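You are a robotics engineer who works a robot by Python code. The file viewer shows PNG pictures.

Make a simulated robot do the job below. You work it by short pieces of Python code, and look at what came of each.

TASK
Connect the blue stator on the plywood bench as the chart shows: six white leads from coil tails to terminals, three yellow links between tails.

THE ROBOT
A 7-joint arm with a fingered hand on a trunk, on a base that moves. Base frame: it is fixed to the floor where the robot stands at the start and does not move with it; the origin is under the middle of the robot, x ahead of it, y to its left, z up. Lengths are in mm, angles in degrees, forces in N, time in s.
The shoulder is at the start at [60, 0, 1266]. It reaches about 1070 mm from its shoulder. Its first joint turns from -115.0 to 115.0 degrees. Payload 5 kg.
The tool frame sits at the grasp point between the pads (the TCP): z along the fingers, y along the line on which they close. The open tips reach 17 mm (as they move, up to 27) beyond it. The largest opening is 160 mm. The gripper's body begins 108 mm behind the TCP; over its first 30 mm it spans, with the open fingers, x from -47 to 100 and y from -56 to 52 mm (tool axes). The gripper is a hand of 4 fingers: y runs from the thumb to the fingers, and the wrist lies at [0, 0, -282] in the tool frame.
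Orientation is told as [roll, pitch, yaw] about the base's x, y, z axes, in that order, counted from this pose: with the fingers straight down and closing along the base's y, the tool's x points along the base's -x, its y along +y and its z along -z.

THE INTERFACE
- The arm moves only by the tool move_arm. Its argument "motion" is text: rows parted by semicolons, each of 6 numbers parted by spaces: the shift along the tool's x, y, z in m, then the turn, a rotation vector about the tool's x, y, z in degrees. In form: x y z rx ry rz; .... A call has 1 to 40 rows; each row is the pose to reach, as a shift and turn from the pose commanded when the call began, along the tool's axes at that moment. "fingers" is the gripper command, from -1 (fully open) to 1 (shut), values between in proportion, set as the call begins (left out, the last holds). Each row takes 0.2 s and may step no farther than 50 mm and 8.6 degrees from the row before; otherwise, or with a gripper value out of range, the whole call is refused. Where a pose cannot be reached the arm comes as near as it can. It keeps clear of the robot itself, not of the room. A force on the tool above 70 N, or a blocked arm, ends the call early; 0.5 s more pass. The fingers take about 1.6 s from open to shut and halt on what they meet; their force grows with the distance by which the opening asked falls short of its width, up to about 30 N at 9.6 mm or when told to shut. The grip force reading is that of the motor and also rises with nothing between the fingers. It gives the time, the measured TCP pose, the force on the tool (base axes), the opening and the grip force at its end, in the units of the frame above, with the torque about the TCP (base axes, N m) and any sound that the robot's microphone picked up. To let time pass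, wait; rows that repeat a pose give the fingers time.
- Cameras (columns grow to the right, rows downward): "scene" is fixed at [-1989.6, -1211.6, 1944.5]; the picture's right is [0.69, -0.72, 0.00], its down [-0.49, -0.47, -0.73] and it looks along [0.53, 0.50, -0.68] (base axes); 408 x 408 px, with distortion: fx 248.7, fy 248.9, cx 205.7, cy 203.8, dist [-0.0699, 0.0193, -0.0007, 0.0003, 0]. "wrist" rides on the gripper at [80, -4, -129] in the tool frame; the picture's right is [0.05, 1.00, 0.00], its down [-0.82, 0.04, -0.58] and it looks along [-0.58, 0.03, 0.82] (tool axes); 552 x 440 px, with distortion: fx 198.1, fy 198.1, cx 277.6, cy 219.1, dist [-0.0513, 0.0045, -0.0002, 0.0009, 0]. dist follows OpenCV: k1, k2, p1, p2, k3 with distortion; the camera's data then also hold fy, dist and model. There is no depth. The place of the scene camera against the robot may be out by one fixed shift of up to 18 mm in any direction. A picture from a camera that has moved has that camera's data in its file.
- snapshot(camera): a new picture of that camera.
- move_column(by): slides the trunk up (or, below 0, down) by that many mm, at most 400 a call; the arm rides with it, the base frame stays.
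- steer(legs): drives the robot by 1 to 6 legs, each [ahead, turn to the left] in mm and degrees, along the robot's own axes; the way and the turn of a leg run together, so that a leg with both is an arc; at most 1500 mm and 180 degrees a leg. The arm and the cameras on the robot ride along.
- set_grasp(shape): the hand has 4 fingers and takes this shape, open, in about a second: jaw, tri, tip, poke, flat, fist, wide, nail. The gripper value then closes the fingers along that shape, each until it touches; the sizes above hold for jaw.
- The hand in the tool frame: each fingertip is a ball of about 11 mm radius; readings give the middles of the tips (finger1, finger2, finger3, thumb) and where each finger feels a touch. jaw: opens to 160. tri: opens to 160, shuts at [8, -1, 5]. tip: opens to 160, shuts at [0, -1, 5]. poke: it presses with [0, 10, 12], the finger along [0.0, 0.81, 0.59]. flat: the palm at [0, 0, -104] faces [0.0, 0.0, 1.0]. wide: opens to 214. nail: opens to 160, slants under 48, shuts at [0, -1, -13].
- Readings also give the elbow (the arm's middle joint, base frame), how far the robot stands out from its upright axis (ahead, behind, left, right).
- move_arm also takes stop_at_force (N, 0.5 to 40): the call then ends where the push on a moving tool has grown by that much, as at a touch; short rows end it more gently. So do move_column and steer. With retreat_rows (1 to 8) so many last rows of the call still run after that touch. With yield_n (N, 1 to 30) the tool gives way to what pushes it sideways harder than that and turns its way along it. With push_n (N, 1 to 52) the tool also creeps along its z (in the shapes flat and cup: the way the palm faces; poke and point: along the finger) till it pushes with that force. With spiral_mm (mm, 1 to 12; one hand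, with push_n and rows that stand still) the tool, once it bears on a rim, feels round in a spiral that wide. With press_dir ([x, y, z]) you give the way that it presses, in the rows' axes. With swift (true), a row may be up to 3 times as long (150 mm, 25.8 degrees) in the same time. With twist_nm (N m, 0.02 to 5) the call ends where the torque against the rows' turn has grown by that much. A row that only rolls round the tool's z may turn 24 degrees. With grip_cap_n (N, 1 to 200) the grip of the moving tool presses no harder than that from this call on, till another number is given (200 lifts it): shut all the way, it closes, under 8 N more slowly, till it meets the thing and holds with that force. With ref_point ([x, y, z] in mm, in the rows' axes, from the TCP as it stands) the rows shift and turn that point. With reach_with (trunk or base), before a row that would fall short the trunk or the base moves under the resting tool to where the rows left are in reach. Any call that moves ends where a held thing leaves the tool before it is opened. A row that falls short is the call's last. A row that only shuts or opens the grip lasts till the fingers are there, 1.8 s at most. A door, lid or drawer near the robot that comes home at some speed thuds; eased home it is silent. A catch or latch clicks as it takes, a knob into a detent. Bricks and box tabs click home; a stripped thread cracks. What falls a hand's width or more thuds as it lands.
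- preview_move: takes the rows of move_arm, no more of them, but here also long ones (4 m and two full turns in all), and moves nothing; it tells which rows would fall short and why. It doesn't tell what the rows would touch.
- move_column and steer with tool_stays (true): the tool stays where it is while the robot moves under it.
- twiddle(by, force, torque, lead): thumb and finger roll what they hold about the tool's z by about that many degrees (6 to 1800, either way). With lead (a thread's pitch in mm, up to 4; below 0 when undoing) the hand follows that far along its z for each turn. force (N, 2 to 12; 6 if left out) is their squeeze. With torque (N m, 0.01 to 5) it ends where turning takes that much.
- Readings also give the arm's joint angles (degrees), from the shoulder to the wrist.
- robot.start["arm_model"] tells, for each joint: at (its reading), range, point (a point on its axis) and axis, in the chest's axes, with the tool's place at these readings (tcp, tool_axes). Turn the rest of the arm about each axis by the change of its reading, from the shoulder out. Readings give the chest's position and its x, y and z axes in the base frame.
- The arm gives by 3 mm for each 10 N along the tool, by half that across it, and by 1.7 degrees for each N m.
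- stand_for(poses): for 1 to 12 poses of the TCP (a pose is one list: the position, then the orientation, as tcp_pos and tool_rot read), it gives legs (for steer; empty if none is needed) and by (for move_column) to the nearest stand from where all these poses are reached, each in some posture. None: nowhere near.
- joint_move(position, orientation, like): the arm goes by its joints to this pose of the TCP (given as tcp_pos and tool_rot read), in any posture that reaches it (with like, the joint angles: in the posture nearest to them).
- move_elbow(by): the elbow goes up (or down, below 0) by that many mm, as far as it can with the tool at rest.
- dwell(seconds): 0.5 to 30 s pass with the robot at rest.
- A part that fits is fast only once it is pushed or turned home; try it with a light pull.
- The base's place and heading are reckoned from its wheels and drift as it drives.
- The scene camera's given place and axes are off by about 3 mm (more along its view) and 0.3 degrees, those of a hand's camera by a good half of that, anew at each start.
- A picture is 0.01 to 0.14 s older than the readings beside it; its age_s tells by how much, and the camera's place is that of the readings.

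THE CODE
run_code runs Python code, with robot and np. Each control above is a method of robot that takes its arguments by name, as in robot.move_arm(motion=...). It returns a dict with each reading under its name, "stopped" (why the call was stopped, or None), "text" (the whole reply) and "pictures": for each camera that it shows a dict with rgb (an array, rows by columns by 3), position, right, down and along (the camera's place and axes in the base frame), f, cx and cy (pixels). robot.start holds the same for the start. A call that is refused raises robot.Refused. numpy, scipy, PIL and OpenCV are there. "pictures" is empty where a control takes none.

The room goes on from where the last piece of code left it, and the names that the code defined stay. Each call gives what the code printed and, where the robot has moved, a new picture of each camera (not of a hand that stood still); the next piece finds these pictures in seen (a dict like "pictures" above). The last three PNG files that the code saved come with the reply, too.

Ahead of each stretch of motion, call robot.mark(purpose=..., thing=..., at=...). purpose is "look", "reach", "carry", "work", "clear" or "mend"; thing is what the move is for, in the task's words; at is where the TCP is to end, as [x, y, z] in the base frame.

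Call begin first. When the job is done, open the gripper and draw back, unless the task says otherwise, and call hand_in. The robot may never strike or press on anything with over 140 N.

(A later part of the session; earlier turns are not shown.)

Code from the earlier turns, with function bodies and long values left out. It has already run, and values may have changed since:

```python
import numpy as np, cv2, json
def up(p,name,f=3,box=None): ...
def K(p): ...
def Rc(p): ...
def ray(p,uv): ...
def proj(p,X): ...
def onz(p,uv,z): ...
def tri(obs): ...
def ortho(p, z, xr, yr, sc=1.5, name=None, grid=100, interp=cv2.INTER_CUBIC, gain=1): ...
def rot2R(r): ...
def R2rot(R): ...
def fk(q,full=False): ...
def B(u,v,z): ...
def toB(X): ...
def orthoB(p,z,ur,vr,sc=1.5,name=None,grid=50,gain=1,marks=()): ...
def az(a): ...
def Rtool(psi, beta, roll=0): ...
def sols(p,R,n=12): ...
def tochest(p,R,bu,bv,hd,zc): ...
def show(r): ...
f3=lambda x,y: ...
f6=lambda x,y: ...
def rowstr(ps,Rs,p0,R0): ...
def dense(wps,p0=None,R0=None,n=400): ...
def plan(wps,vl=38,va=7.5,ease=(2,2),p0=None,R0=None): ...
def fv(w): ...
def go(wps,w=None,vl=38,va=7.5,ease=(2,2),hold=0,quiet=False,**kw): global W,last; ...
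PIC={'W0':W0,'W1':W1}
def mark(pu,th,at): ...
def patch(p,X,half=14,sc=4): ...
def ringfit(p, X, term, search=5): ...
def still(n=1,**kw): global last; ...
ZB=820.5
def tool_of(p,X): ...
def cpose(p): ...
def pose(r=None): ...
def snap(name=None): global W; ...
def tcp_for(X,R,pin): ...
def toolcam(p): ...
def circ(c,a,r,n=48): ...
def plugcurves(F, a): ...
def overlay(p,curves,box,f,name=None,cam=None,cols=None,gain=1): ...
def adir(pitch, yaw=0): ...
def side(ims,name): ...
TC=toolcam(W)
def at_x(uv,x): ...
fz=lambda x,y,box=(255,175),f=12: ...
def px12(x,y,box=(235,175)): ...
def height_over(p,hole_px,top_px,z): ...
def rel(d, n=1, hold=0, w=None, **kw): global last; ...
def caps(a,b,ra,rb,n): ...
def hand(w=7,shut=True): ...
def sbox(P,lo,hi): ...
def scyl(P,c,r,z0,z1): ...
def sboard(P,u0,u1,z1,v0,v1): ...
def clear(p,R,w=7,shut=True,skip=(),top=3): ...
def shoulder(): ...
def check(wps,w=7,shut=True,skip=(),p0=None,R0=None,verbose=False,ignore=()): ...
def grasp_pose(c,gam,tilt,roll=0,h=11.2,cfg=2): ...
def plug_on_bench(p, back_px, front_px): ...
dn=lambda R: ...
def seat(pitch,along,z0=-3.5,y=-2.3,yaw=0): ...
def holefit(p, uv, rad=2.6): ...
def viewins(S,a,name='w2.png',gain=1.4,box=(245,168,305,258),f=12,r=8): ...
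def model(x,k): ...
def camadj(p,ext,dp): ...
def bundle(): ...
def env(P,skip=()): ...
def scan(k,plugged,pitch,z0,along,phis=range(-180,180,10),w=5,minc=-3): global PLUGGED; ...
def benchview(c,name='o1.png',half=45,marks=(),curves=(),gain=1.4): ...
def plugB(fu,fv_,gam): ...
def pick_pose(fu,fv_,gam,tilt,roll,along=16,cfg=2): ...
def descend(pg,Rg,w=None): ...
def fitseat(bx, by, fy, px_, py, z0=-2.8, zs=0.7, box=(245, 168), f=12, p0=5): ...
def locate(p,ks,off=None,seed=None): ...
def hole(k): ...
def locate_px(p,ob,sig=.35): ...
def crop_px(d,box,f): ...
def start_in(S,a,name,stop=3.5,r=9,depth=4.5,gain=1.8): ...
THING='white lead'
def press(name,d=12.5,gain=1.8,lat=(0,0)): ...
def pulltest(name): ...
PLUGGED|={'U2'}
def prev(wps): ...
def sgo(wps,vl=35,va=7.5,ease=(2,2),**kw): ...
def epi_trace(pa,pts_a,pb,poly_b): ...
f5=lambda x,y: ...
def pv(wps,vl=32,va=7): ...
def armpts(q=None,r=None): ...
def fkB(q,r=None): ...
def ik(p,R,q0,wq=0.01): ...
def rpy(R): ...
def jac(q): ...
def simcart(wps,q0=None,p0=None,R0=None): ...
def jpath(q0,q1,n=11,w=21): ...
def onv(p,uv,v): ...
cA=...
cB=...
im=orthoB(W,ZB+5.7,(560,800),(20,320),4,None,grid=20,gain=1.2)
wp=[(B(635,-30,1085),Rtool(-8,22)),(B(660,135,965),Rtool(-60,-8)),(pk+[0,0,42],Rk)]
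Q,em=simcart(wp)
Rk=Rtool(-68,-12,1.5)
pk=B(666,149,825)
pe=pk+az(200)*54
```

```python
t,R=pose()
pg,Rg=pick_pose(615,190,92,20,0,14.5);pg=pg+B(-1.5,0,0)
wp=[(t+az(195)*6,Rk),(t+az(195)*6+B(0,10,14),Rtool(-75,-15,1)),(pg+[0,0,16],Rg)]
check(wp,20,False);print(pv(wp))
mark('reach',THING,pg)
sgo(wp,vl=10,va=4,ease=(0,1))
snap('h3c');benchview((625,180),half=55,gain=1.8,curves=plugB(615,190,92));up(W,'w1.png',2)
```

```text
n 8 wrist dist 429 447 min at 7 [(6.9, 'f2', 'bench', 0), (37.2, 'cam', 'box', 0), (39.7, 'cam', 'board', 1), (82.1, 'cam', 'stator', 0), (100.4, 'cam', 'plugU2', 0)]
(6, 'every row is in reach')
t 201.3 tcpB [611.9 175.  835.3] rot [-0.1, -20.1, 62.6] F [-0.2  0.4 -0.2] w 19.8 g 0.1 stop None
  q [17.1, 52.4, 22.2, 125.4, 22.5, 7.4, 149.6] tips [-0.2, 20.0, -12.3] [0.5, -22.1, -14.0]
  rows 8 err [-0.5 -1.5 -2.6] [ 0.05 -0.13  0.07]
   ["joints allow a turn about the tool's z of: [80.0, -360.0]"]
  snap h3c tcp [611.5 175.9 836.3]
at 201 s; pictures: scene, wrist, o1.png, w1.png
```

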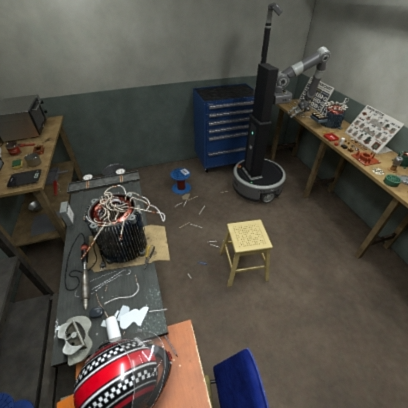

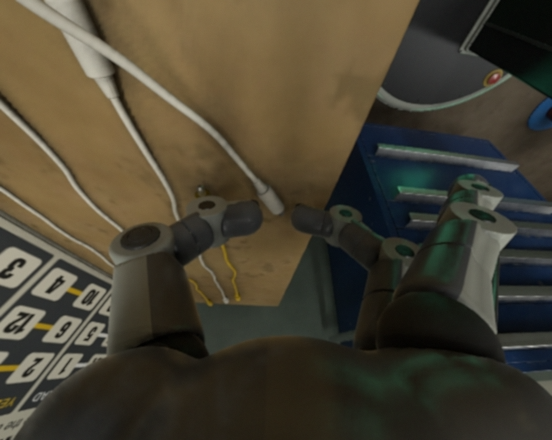

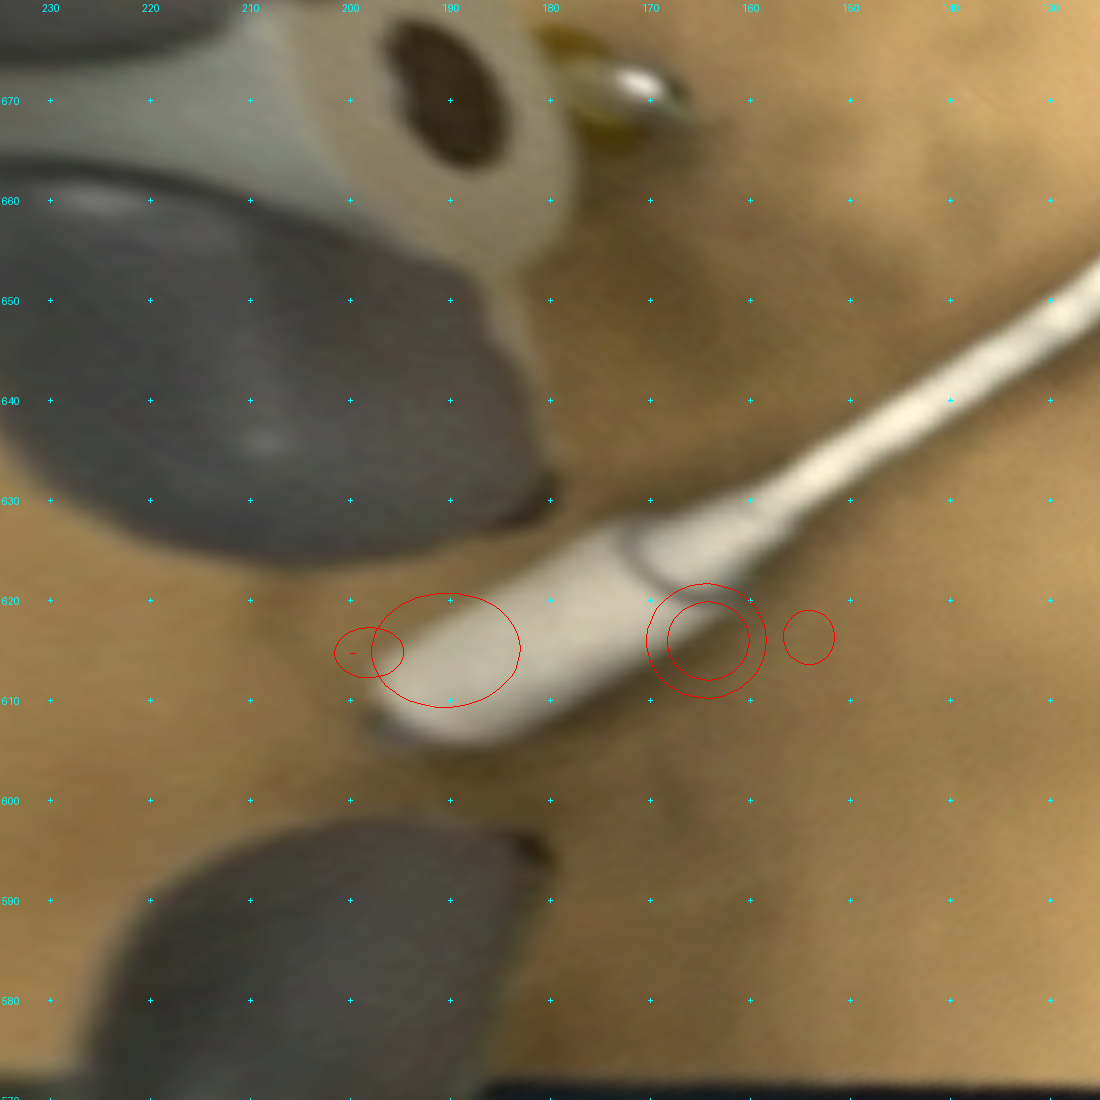

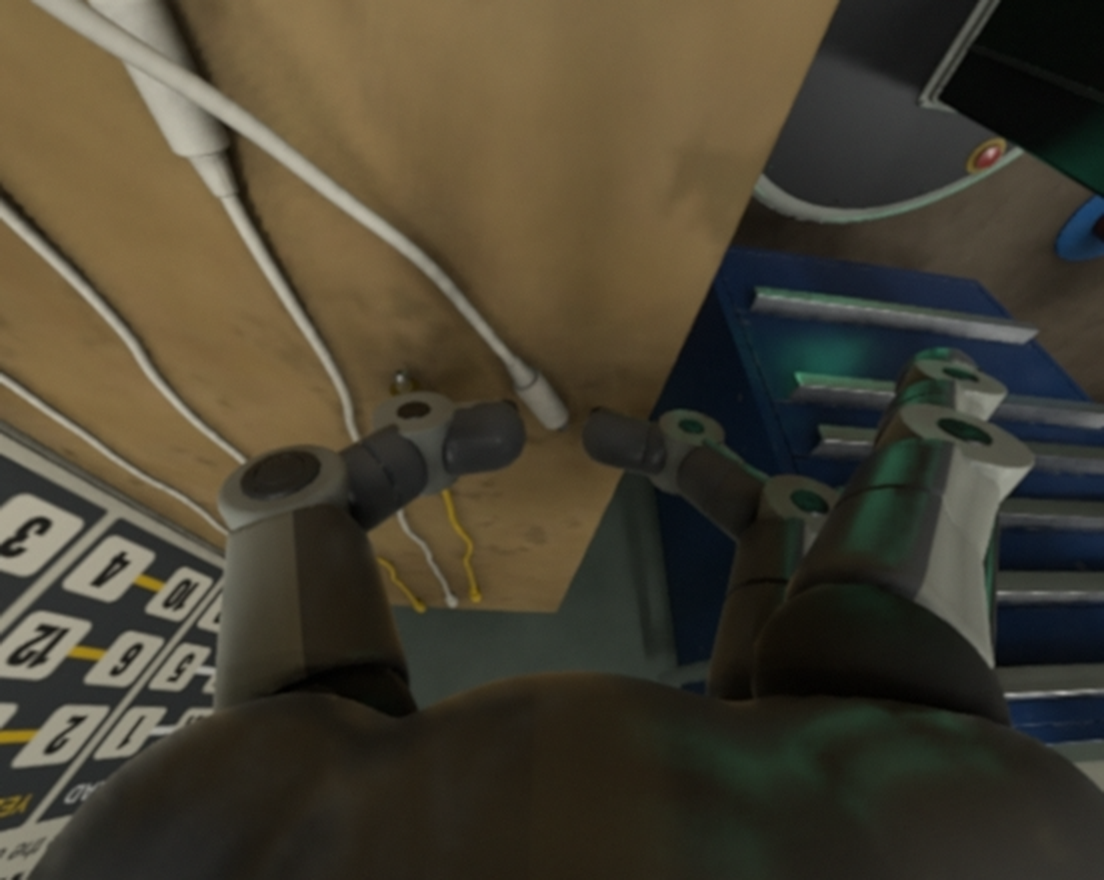

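```python
benchview((625,180),half=55,gain=1.8,curves=plugB(611.7,189.5,118))
pg,Rg=pick_pose(611.7,189.5,117,20,0,14.0);pg=pg+az(207)*1.0
print(clear(pg,Rg,20,False));print(pv([(pg+[0,0,9],Rg),(pg,Rg)]))
mark('reach',THING,pg)
go([(pg+[0,0,9],Rg)],vl=10,va=7,ease=(0,0),quiet=True)
descend(pg,Rg)
snap('g3c');side([overlay(W,[],(215,160,335,260),6,gain=1.8)],'w2.png')
```

```text
[(1.7, 'f2', 'bench'), (74.3, 'cam', 'box'), (78.4, 'cam', 'board')]
(6, 'every row is in reach')
   ["joints allow a turn about the tool's z of: [100.0, -360.0]"]
t 204.1 tcpB [614.5 178.1 822.1] rot [-0.1, -20.3, 87.2] F [0.3 0.4 0.6] w 18.8 g 0.1 stop stopped in row 5: the force on the tool changed by as much as was asked; the commanded pose now lies on the row's line, as far along as the tool got
  q [10.4, 55.0, 16.9, 116.9, 8.5, 21.8, 135.4] tips [-0.2, 20.0, -12.3] [0.5, -22.1, -14.0]
  rows 5 err [-0.9  1.3  6.2] [ 0.3  -0.11 -0.33]
   ["joints allow a turn about the tool's z of: [100.0, -360.0]", "stopped in row 5: the force on the tool changed by as much as was asked; the commanded pose now lies on the row's line, as far along as the tool got"]
  expected z 821.9 torque [-0.01, -0.01, -0.02] [[29.5, 125.2, -15.4], [-0.2, 20.0, -12.3], [-30.2, 125.5, -15.2], [0.5, -22.1, -14.0]]
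  snap g3c tcp [614.5 177.2 822.1]
at 204 s; pictures: scene, wrist, o1.png, w2.png
```

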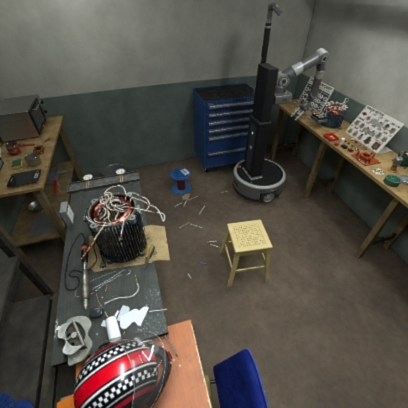

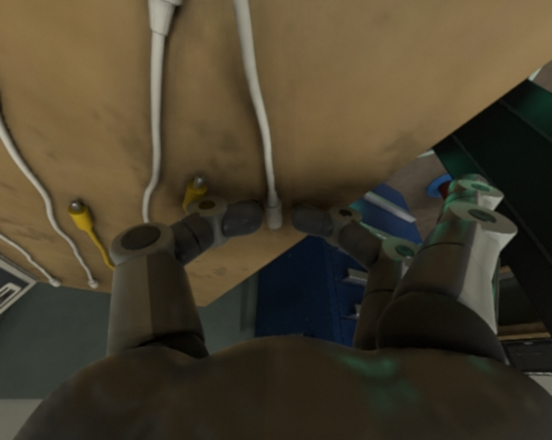

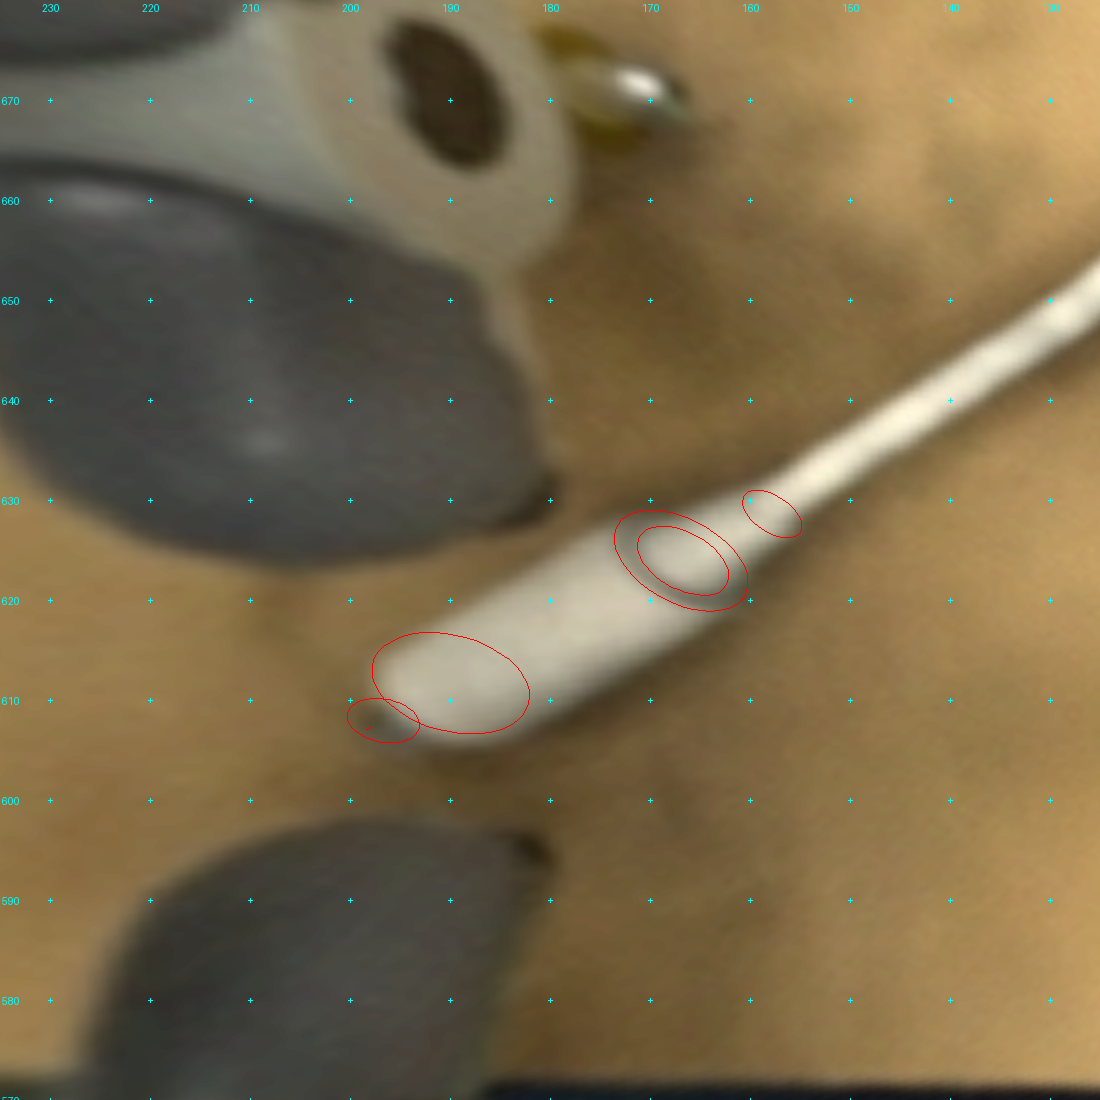

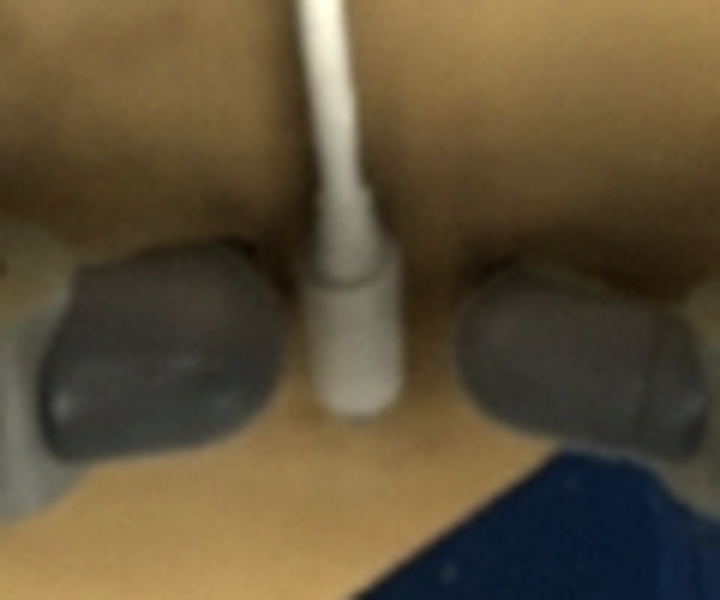

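```python
still(3,fingers=1,push_n=4,press_dir=dn(Rg),grip_cap_n=7)
t,R=pose();mark('carry',THING,t+[0,0,40])
go([(t+B(3,-6,40),Rg)],vl=10,ease=(1,1))
snap('l3c');side([overlay(W,[],(245,168,305,258),12,gain=2.2)],'w2.png')
scan('11',PLUGGED,10,-2.8,15,range(-40,70,10),minc=-8)
wp=[(B(650,70,1080),Rtool(-52,-3)),(B(685,-130,1175),Rtool(-30,25)),(B(720,-285,1150),Rtool(0,55)),(B(762,-165,1100),Rtool(15,76))]
check(wp,5);print(pv(wp));Q,em=simcart(wp);print(Q[::8].round(0),Q[-1].round(0),em)
```

```text
t 206.3 tcpB [615.3 179.  821.3] rot [-0.1, -20.3, 87.2] F [0.1 0.8 3.4] w 5.9 g 7.6 stop None
  q [10.4, 55.1, 16.9, 116.8, 8.6, 21.8, 135.4] tips [-0.4, 11.9, -11.8] [0.1, -15.9, -14.0]
   ['touch: [-, [-2.0, 3.6, -6.2], -, [-1.7, -6.8, -6.5]]']
t 207.9 tcpB [618.8 171.9 859.6] rot [0.4, -19.9, 87.6] F [-0.5  0.2 -0.5] w 4.8 g 3.3 stop None
  q [10.0, 49.2, 16.2, 118.5, 7.9, 26.6, 134.6] tips [-0.4, 11.9, -11.8] [0.1, -15.9, -14.0]
  rows 6 err [ 0.5 -1.1 -1.7] [-0.08  0.38  0.24]
   ['touch: [-, [-2.3, 3.9, -2.9], -, [-2.8, -6.8, -3.4]]', "joints allow a turn about the tool's z of: [100.0, -360.0]"]
  snap l3c tcp [618.7 170.8 859.6]
11 pitch 10 -40:7 f2-tails | -30:7 f2-tails | -20:6 thumb-tails | -10:5 thumb-tails | 0:5 thumb-tails | 10:5 thumb-tails | 20:5 thumb-tails | 30:7 thumb-tails | 40:7 f2-tails | 50:-4 f3-tags
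n 57 wrist dist 395 462 min at 36 [(35.2, 'f1', 'bench', 0), (67.0, 'thumb', 'tails', 56), (69.0, 'f3', 'tags', 56), (77.2, 'cam', 'board', 0), (80.0, 'f2', 'plug9', 56)]
(28, 'every row is in reach')
[[  9.  47.  16. 119.   7.  28. 135.]
 [  6.  32.  12. 122.   1.  37. 136.]
 [  5.  20.   9. 122.  -9.  47. 133.]
 [  7.  11.   6. 123. -18.  50. 127.]
 [ 12.   4.   3. 126. -22.  43. 116.]
 [ 19.   2.  -2. 129. -14.  26.  98.]
 [ 46.   8.   7. 130.  72.  20. -10.]
 [ 58.  21.   7. 125.  87.  45. -61.]
 [ 62.  34.  12. 127.  91.  66. -90.]] [  61.   40.   16.  129.   93.   73. -103.] 0.20861308393196804
at 208 s; pictures: scene, wrist, w2.png
```

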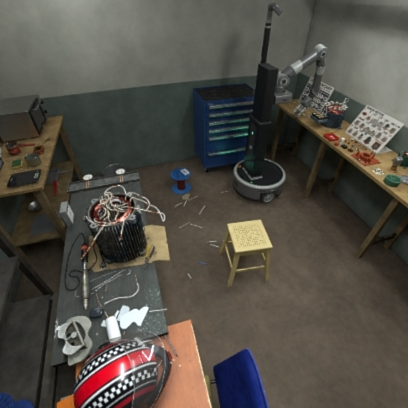

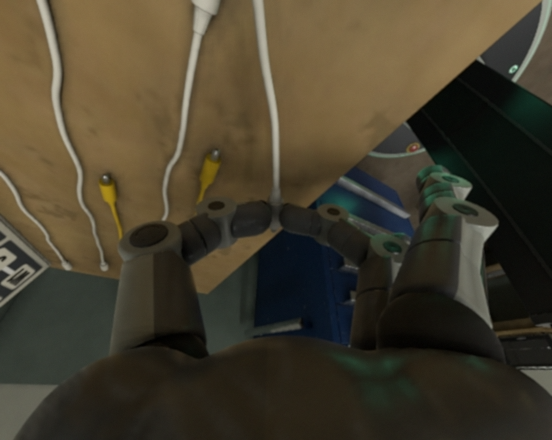

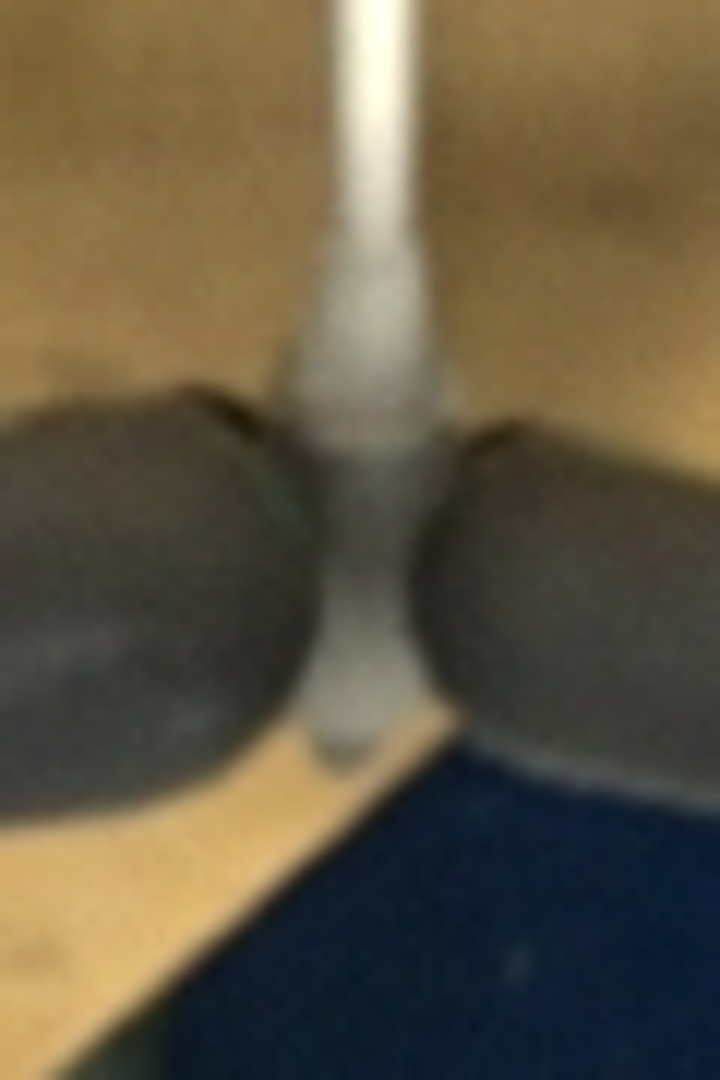

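```python
mark('carry',THING,wp[-1][0])
sgo(wp,vl=30,va=6,ease=(2,2))
snap('c3c');up(W,'w1.png',2);side([overlay(W,[],(245,168,305,258),12,gain=1.3)],'w2.png')
```

```text
t 215.0 tcpB [ 762.4 -164.8 1100.8] rot [-0.8, 76.1, 164.7] F [ 0.7 -0.2 -0.4] w 2.6 g 3.0 stop None
  q [60.9, 39.7, 16.0, 129.2, 93.4, 72.7, -103.0] tips [-0.5, 11.2, -11.1] [0.1, -15.9, -14.0]
  rows 31 err [0.4 0.2 0.8] [ 0.16 -0.15 -0.02]
   ['touch: [-, [1.5, 4.2, -1.9], -, [2.7, -7.8, -1.8]]', "joints allow a turn about the tool's z of: [270.0, -70.0]"]
  snap c3c tcp [ 761.9 -164.7 1100.3]
at 215 s; pictures: scene, wrist, w1.png, w2.png
```

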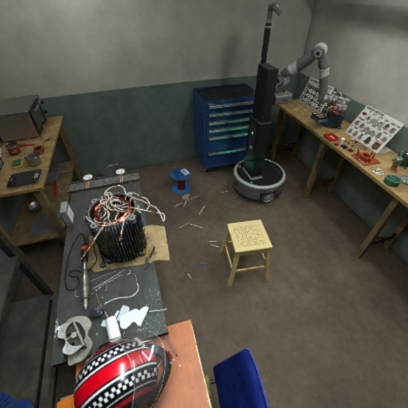

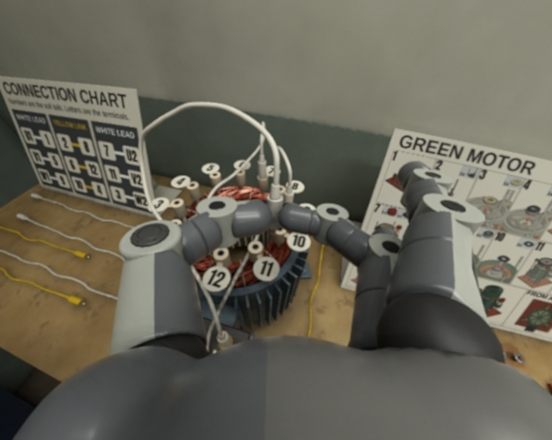

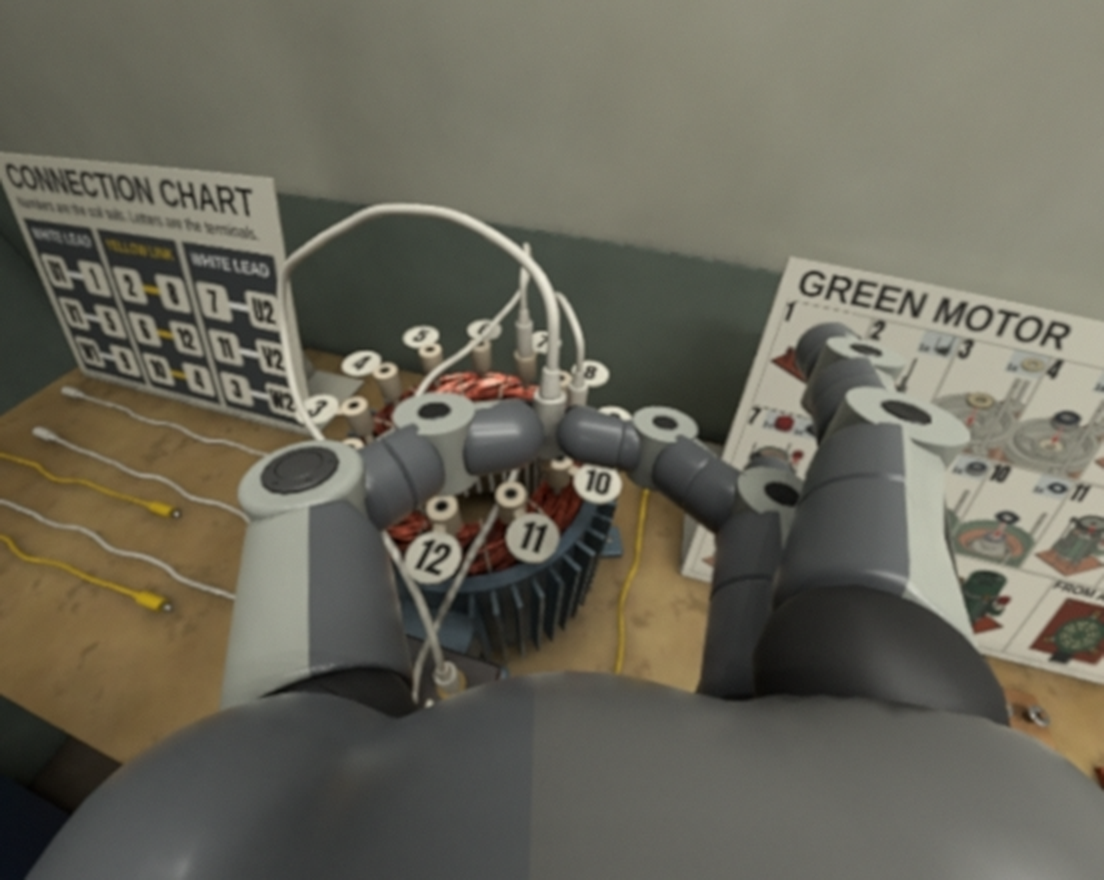

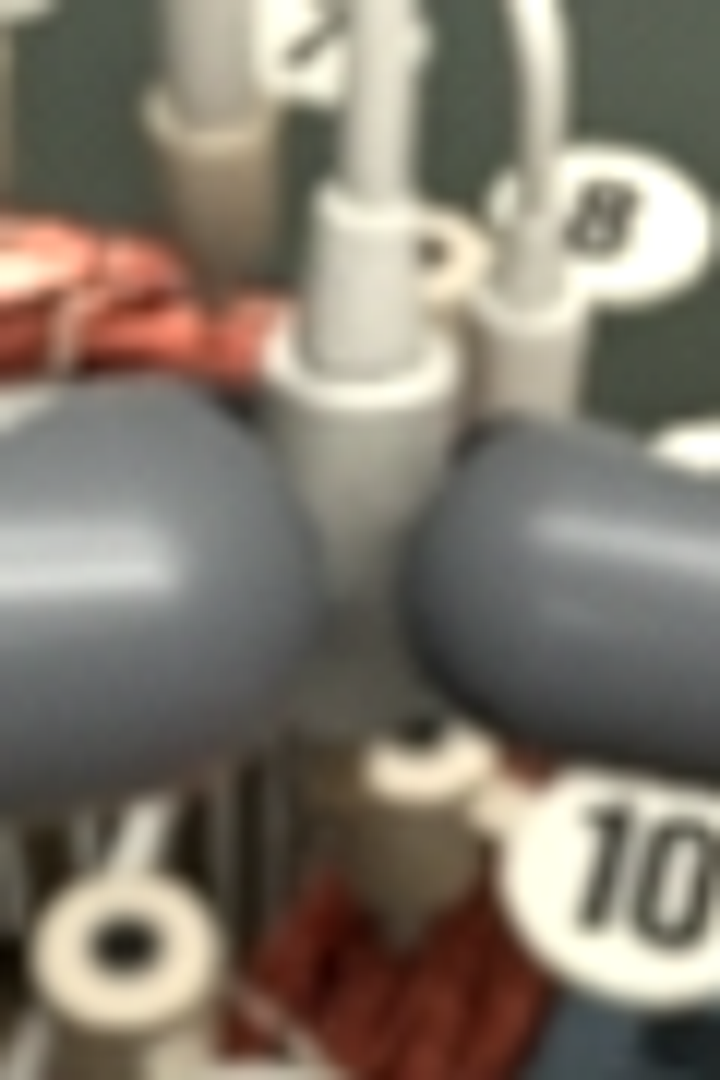

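```python
F,a,PIN=fitseat(362,410,738,345,np.nan,p0=3);print(PIN)
overlay(W,plugcurves(F,a),(245,168,305,258),12,'w3.png',cam=TC,gain=1.8)
LOC,ob=locate(W,['11','12','3','4','5']);S=hole('11');print(toB(S))
pitch=np.degrees(np.arcsin(a[2]))
R11=Rtool(0,90-pitch);ph=tcp_for(S+[0,0,9],R11,PIN)
wp=[(ph+[0,0,18],R11),(ph,R11)];check(wp,3);print(pv(wp),clear(ph-[0,0,19],R11,3))
```

```text
seat pitch,along,z0,y,yaw [ 5.7 13.9 -2.8 -2.7  0.4] res [ 0. -0.  0. -0.]
[-23.75489217  -2.48130946  -0.44161455]
shift [-0.5  0.1 -0.3] [0.01 0.01 0.1 ] res {'11': [-0.0, 0.0], '12': [-0.1, 0.0], '3': [-0.0, 0.0], '4': [0.1, 0.0], '5': [0.1, -0.1]}
[ 768.70691291 -140.9346652  1026.87081771]
n 7 wrist dist 367 394 min at 5 [(21.2, 'thumb', 'tails', 6), (28.7, 'f2', 'tags', 6), (45.4, 'palm', 'plugW1', 6), (53.3, 'palm', 'plugV2', 6), (53.4, 'thumb', 'coil', 6)]
(5, 'every row is in reach') [(2.2, 'thumb', 'tails'), (9.7, 'f2', 'tags'), (26.4, 'palm', 'plugW1')]
at 215 s; pictures: scene, wrist, w3.png
```

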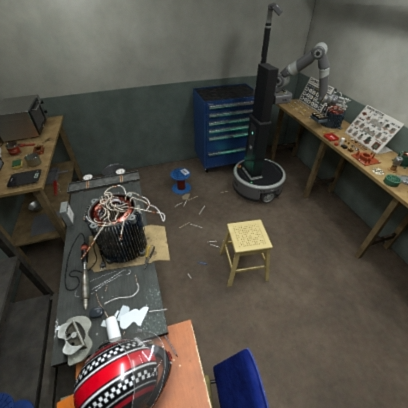

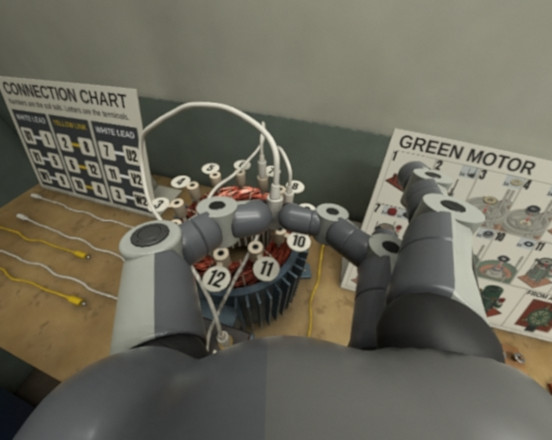

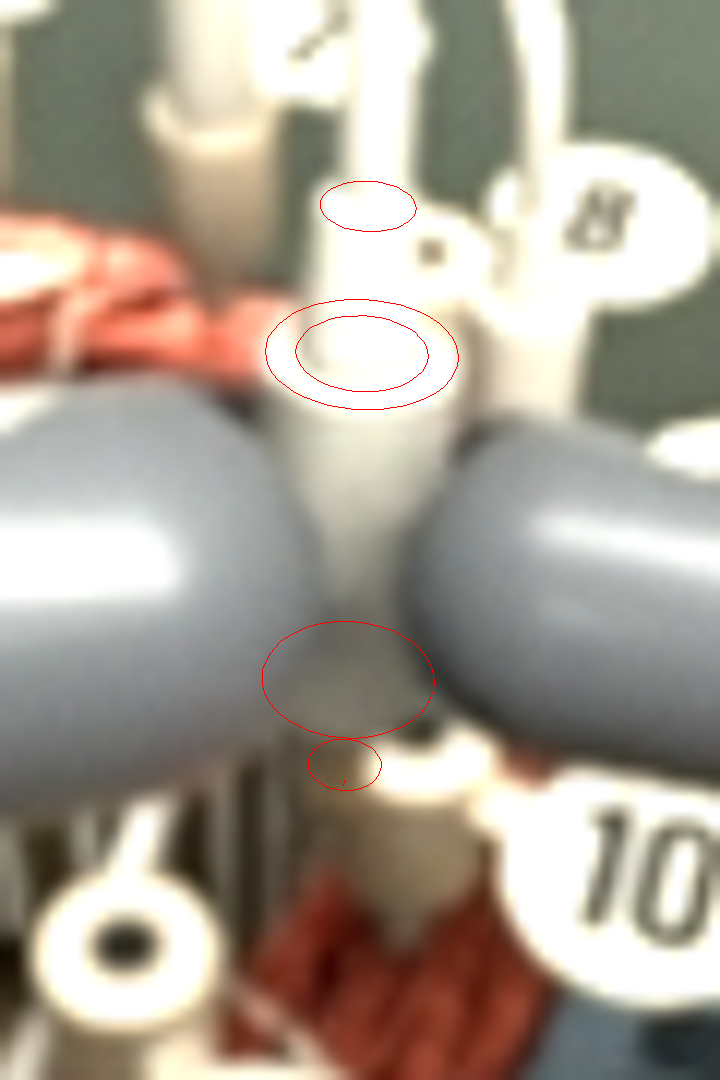

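```python
R11=Rtool(-12,83);ph=tcp_for(S+[0,0,9],R11,PIN)
wp=[(ph+[0,0,16],R11),(ph,R11)];check(wp,3);print(pv(wp),clear(ph-[0,0,19],R11,3))
mark('carry',THING,ph)
sgo(wp,vl=14,va=5,ease=(1,1),stop_at_force=5)
snap('h11');up(W,'w1.png',2)
side([viewins(S,a,None,r=8,gain=1.3),overlay(W,[],(245,168,305,258),12,gain=1.5)],'w2.png')
```

```text
n 11 wrist dist 343 393 min at 8 [(21.7, 'thumb', 'tails', 10), (28.9, 'f2', 'tags', 10), (48.1, 'palm', 'plugW1', 10), (52.5, 'palm', 'plugU2', 10), (53.8, 'thumb', 'coil', 10)]
(7, 'every row is in reach') [(2.8, 'thumb', 'tails'), (9.9, 'f2', 'tags'), (29.2, 'palm', 'plugW1')]
t 217.6 tcpB [ 771.2 -145.2 1059.6] rot [0.7, 82.9, 139.4] F [-0.4 -0.8 -0.5] w 3.2 g 2.7 stop None
  q [50.3, 52.8, 22.2, 138.4, 128.0, 102.1, -141.5] tips [0.2, 11.0, -11.9] [0.1, -15.9, -14.0]
  rows 8 err [-0.3 -1.1  0.2] [0.   0.13 0.21]
   ['touch: [-, [3.3, 4.6, -1.4], -, [2.7, -7.9, -1.7]]', "joints allow a turn about the tool's z of: [250.0, -110.0]"]
  snap h11 tcp [ 770.5 -145.  1058.5]
hole-pin (bench) [ 0.9  1.  -8.1] tool [-8.  -1.2  1.6] axis tilt [-0.024 -0.004 -1.   ]
at 218 s; pictures: scene, wrist, w1.png, w2.png
```

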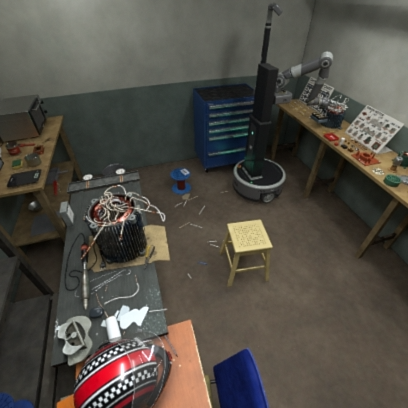

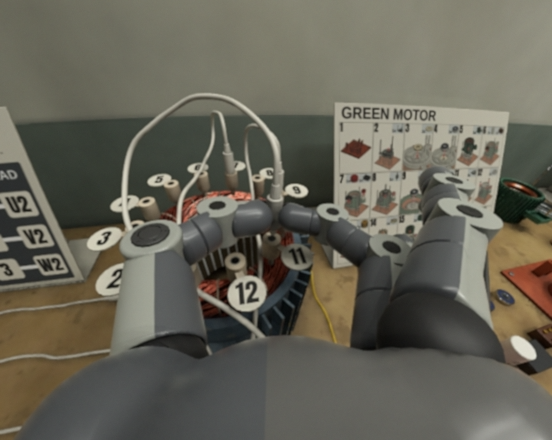

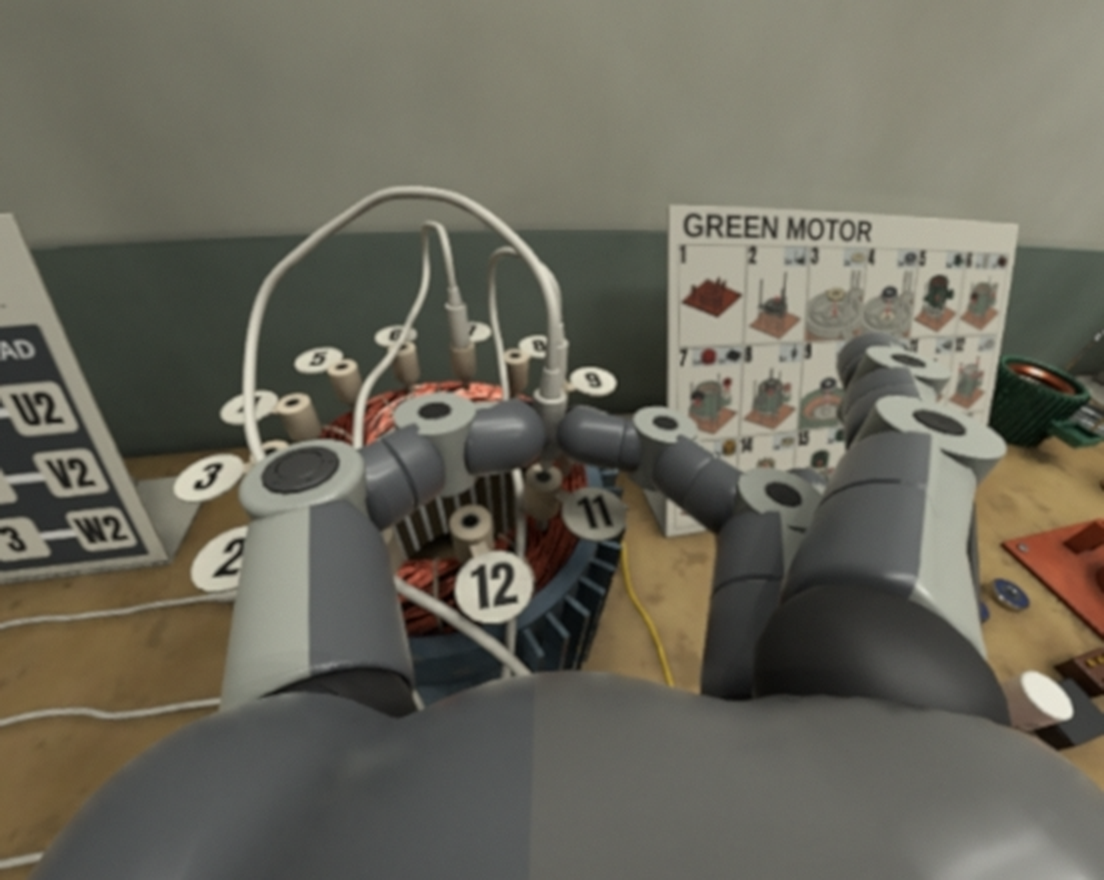

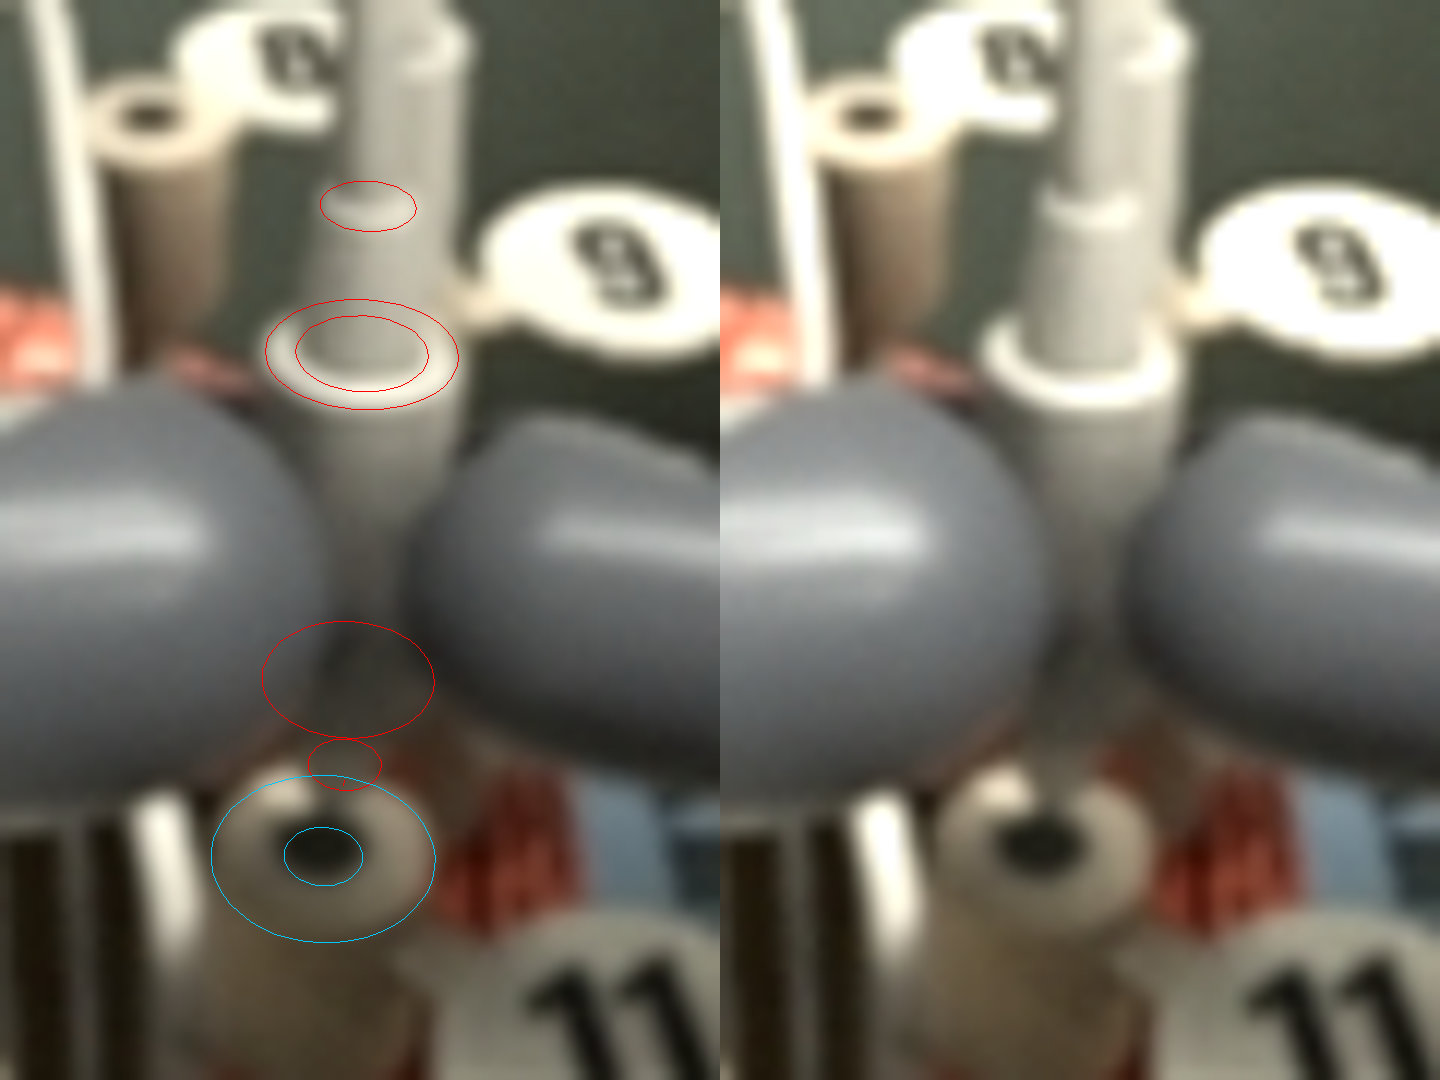

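```python
F,a,PIN=fitseat(362,408,745,342,808,p0=3);print(PIN)
LOC,ob=locate(W,['11','12','4','8'],seed={'11':px12(322,847,(245,168)),'12':(235,260.3),'4':(146.5,201.3),'8':px12(150,116,(245,168))})
print(ob);S=hole('11');print(toB(S))
start_in(S,a,'i11',r=8,gain=1.8,depth=4)
```

```text
seat pitch,along,z0,y,yaw [ 3.6 14.2 -2.8 -2.7  0.1] res [ 0.  -0.   0.1  0.  -0. ]
[-24.19762387  -2.66517128  -1.29250816]
shift [ 0.6  0.2 -0.8] [-0.05 -0.06  0.04] res {'11': [0.1, -0.3], '12': [-0.2, 0.0], '4': [-0.1, -0.0], '8': [0.2, 0.5]}
{'11': array([271.01815371, 238.17557301]), '12': array([234.57884215, 259.96346354]), '4': array([145.7056797 , 200.83027392]), '8': array([256.93249301, 176.93150919])}
[ 769.93217395 -140.79190052 1026.41339749]
t 219.3 tcpB [ 772.8 -143.9 1045. ] rot [0.7, 82.9, 139.3] F [0.2 0.1 1.4] w 3.2 g 2.9 stop None
  q [50.2, 55.3, 22.2, 137.1, 127.1, 103.1, -143.0] tips [0.4, 12.3, -11.7] [-0.4, -16.2, -13.2]
  rows 6 err [-0.7  0.3 -1.3] [0.1  0.13 0.  ]
   ['touch: [-, [-3.0, 3.8, -1.9], -, [1.6, -6.8, -2.4]]', "joints allow a turn about the tool's z of: [250.0, -110.0]"]
  snap i11 tcp [ 772.  -143.8 1045.5]
hole-pin (bench) [ 1.5 -0.5  4.8] tool [4.9 0.2 0.9] axis tilt [-0.059  0.009 -0.998]
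at 219 s; pictures: scene, wrist, w2.png
```

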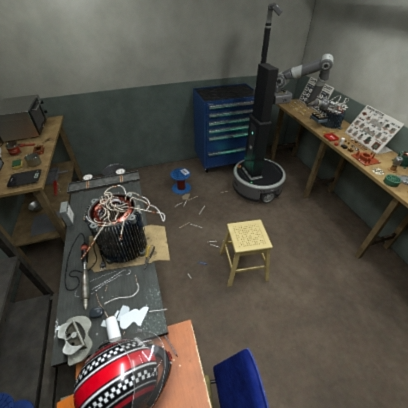

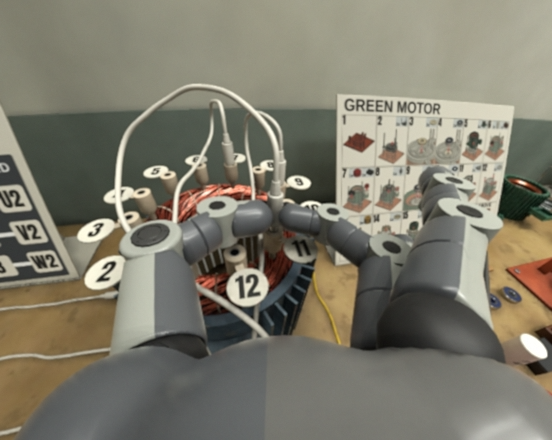

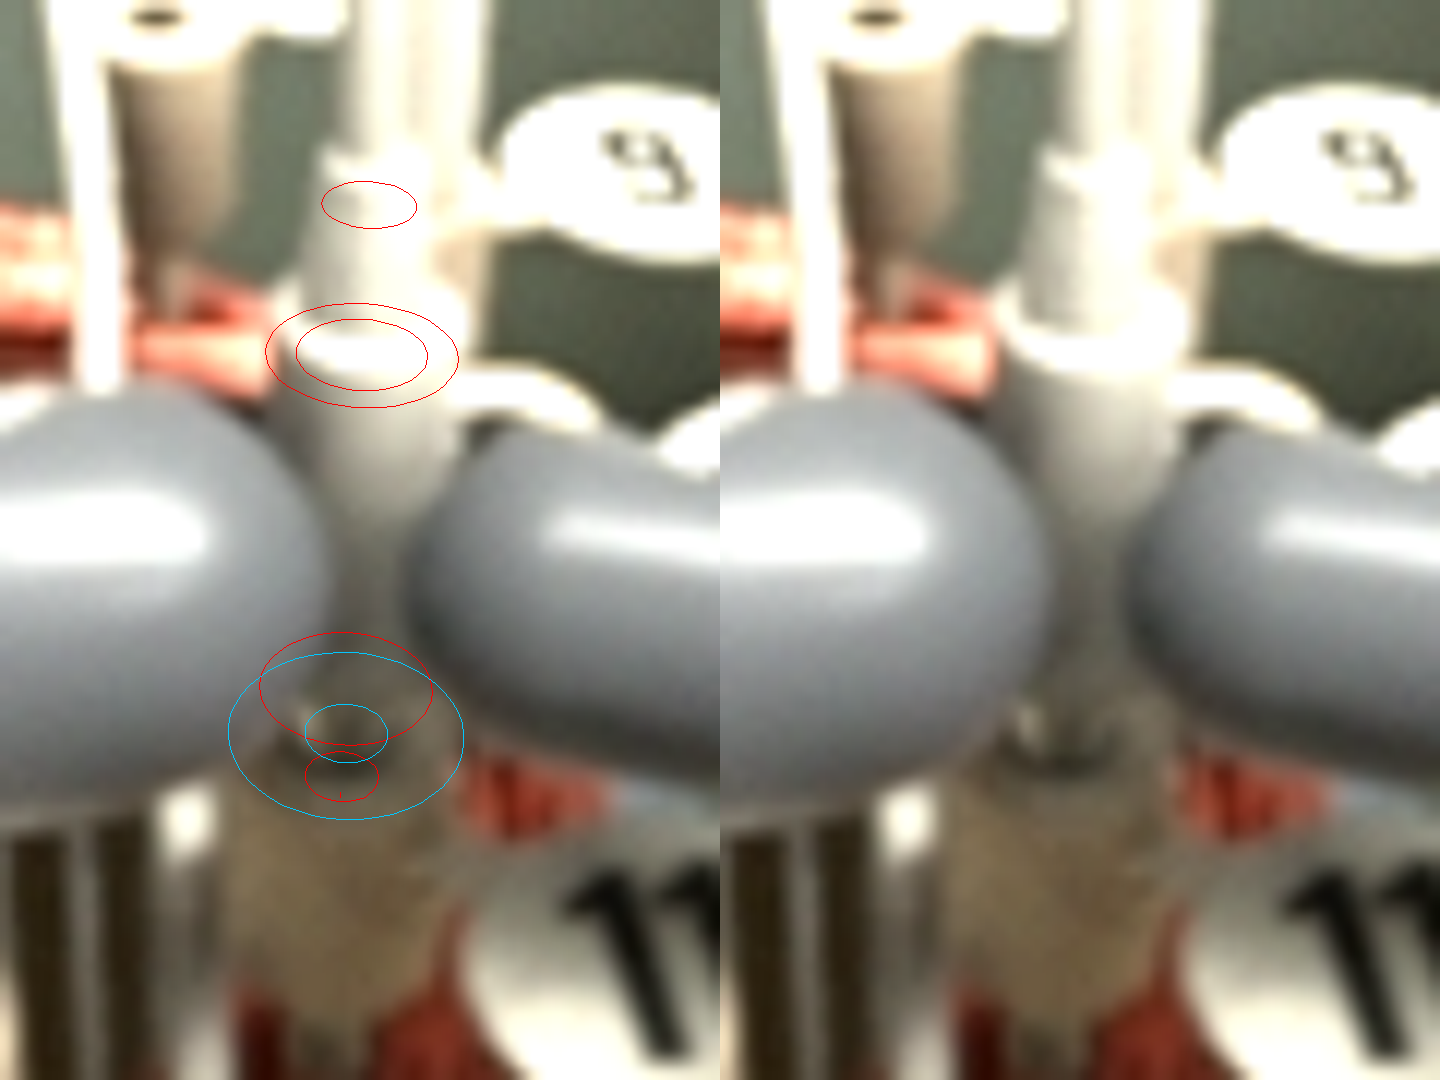

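```python
still(1,fingers=1,grip_cap_n=30)
r=rel(B(0,0,-12)+az(-12)*0.8,7,hold=2,stop_at_force=15)
snap('p11');side([overlay(W,[],(245,168,305,258),12,gain=1.8),overlay(W,[],(200,150,350,375),4,gain=1.3)],'w2.png')
```

```text
t 220.0 tcpB [ 772.7 -144.  1045. ] rot [0.8, 82.9, 139.5] F [ 0.8 -2.6  0.7] w 2.6 g 13.4 stop None
  q [50.2, 55.2, 22.2, 137.1, 127.1, 103.1, -143.0] tips [-0.6, 12.7, -11.2] [-0.4, -16.2, -13.2]
   ['touch: [-, [-2.0, 4.1, -2.7], -, [-0.1, -7.5, -1.8]]']
t 221.9 tcpB [ 772.6 -143.5 1038.3] rot [-0.3, 83.5, 138.4] F [-3.4 -1.9 15.7] w 1.3 g 29.8 stop None
  q [49.8, 57.0, 21.5, 136.2, 125.5, 104.7, -143.8] tips [-0.4, 12.1, -12.5] [0.6, -15.0, -13.2]
   ['mean force: [-2.97, -0.32, 15.69]', 'touch: [-, [-2.5, 4.1, -2.0], -, [-1.0, -6.7, -0.8]]', 'heard: snap']
  snap p11 tcp [ 770.8 -143.1 1037.5]
at 222 s; pictures: scene, wrist, w2.png
```

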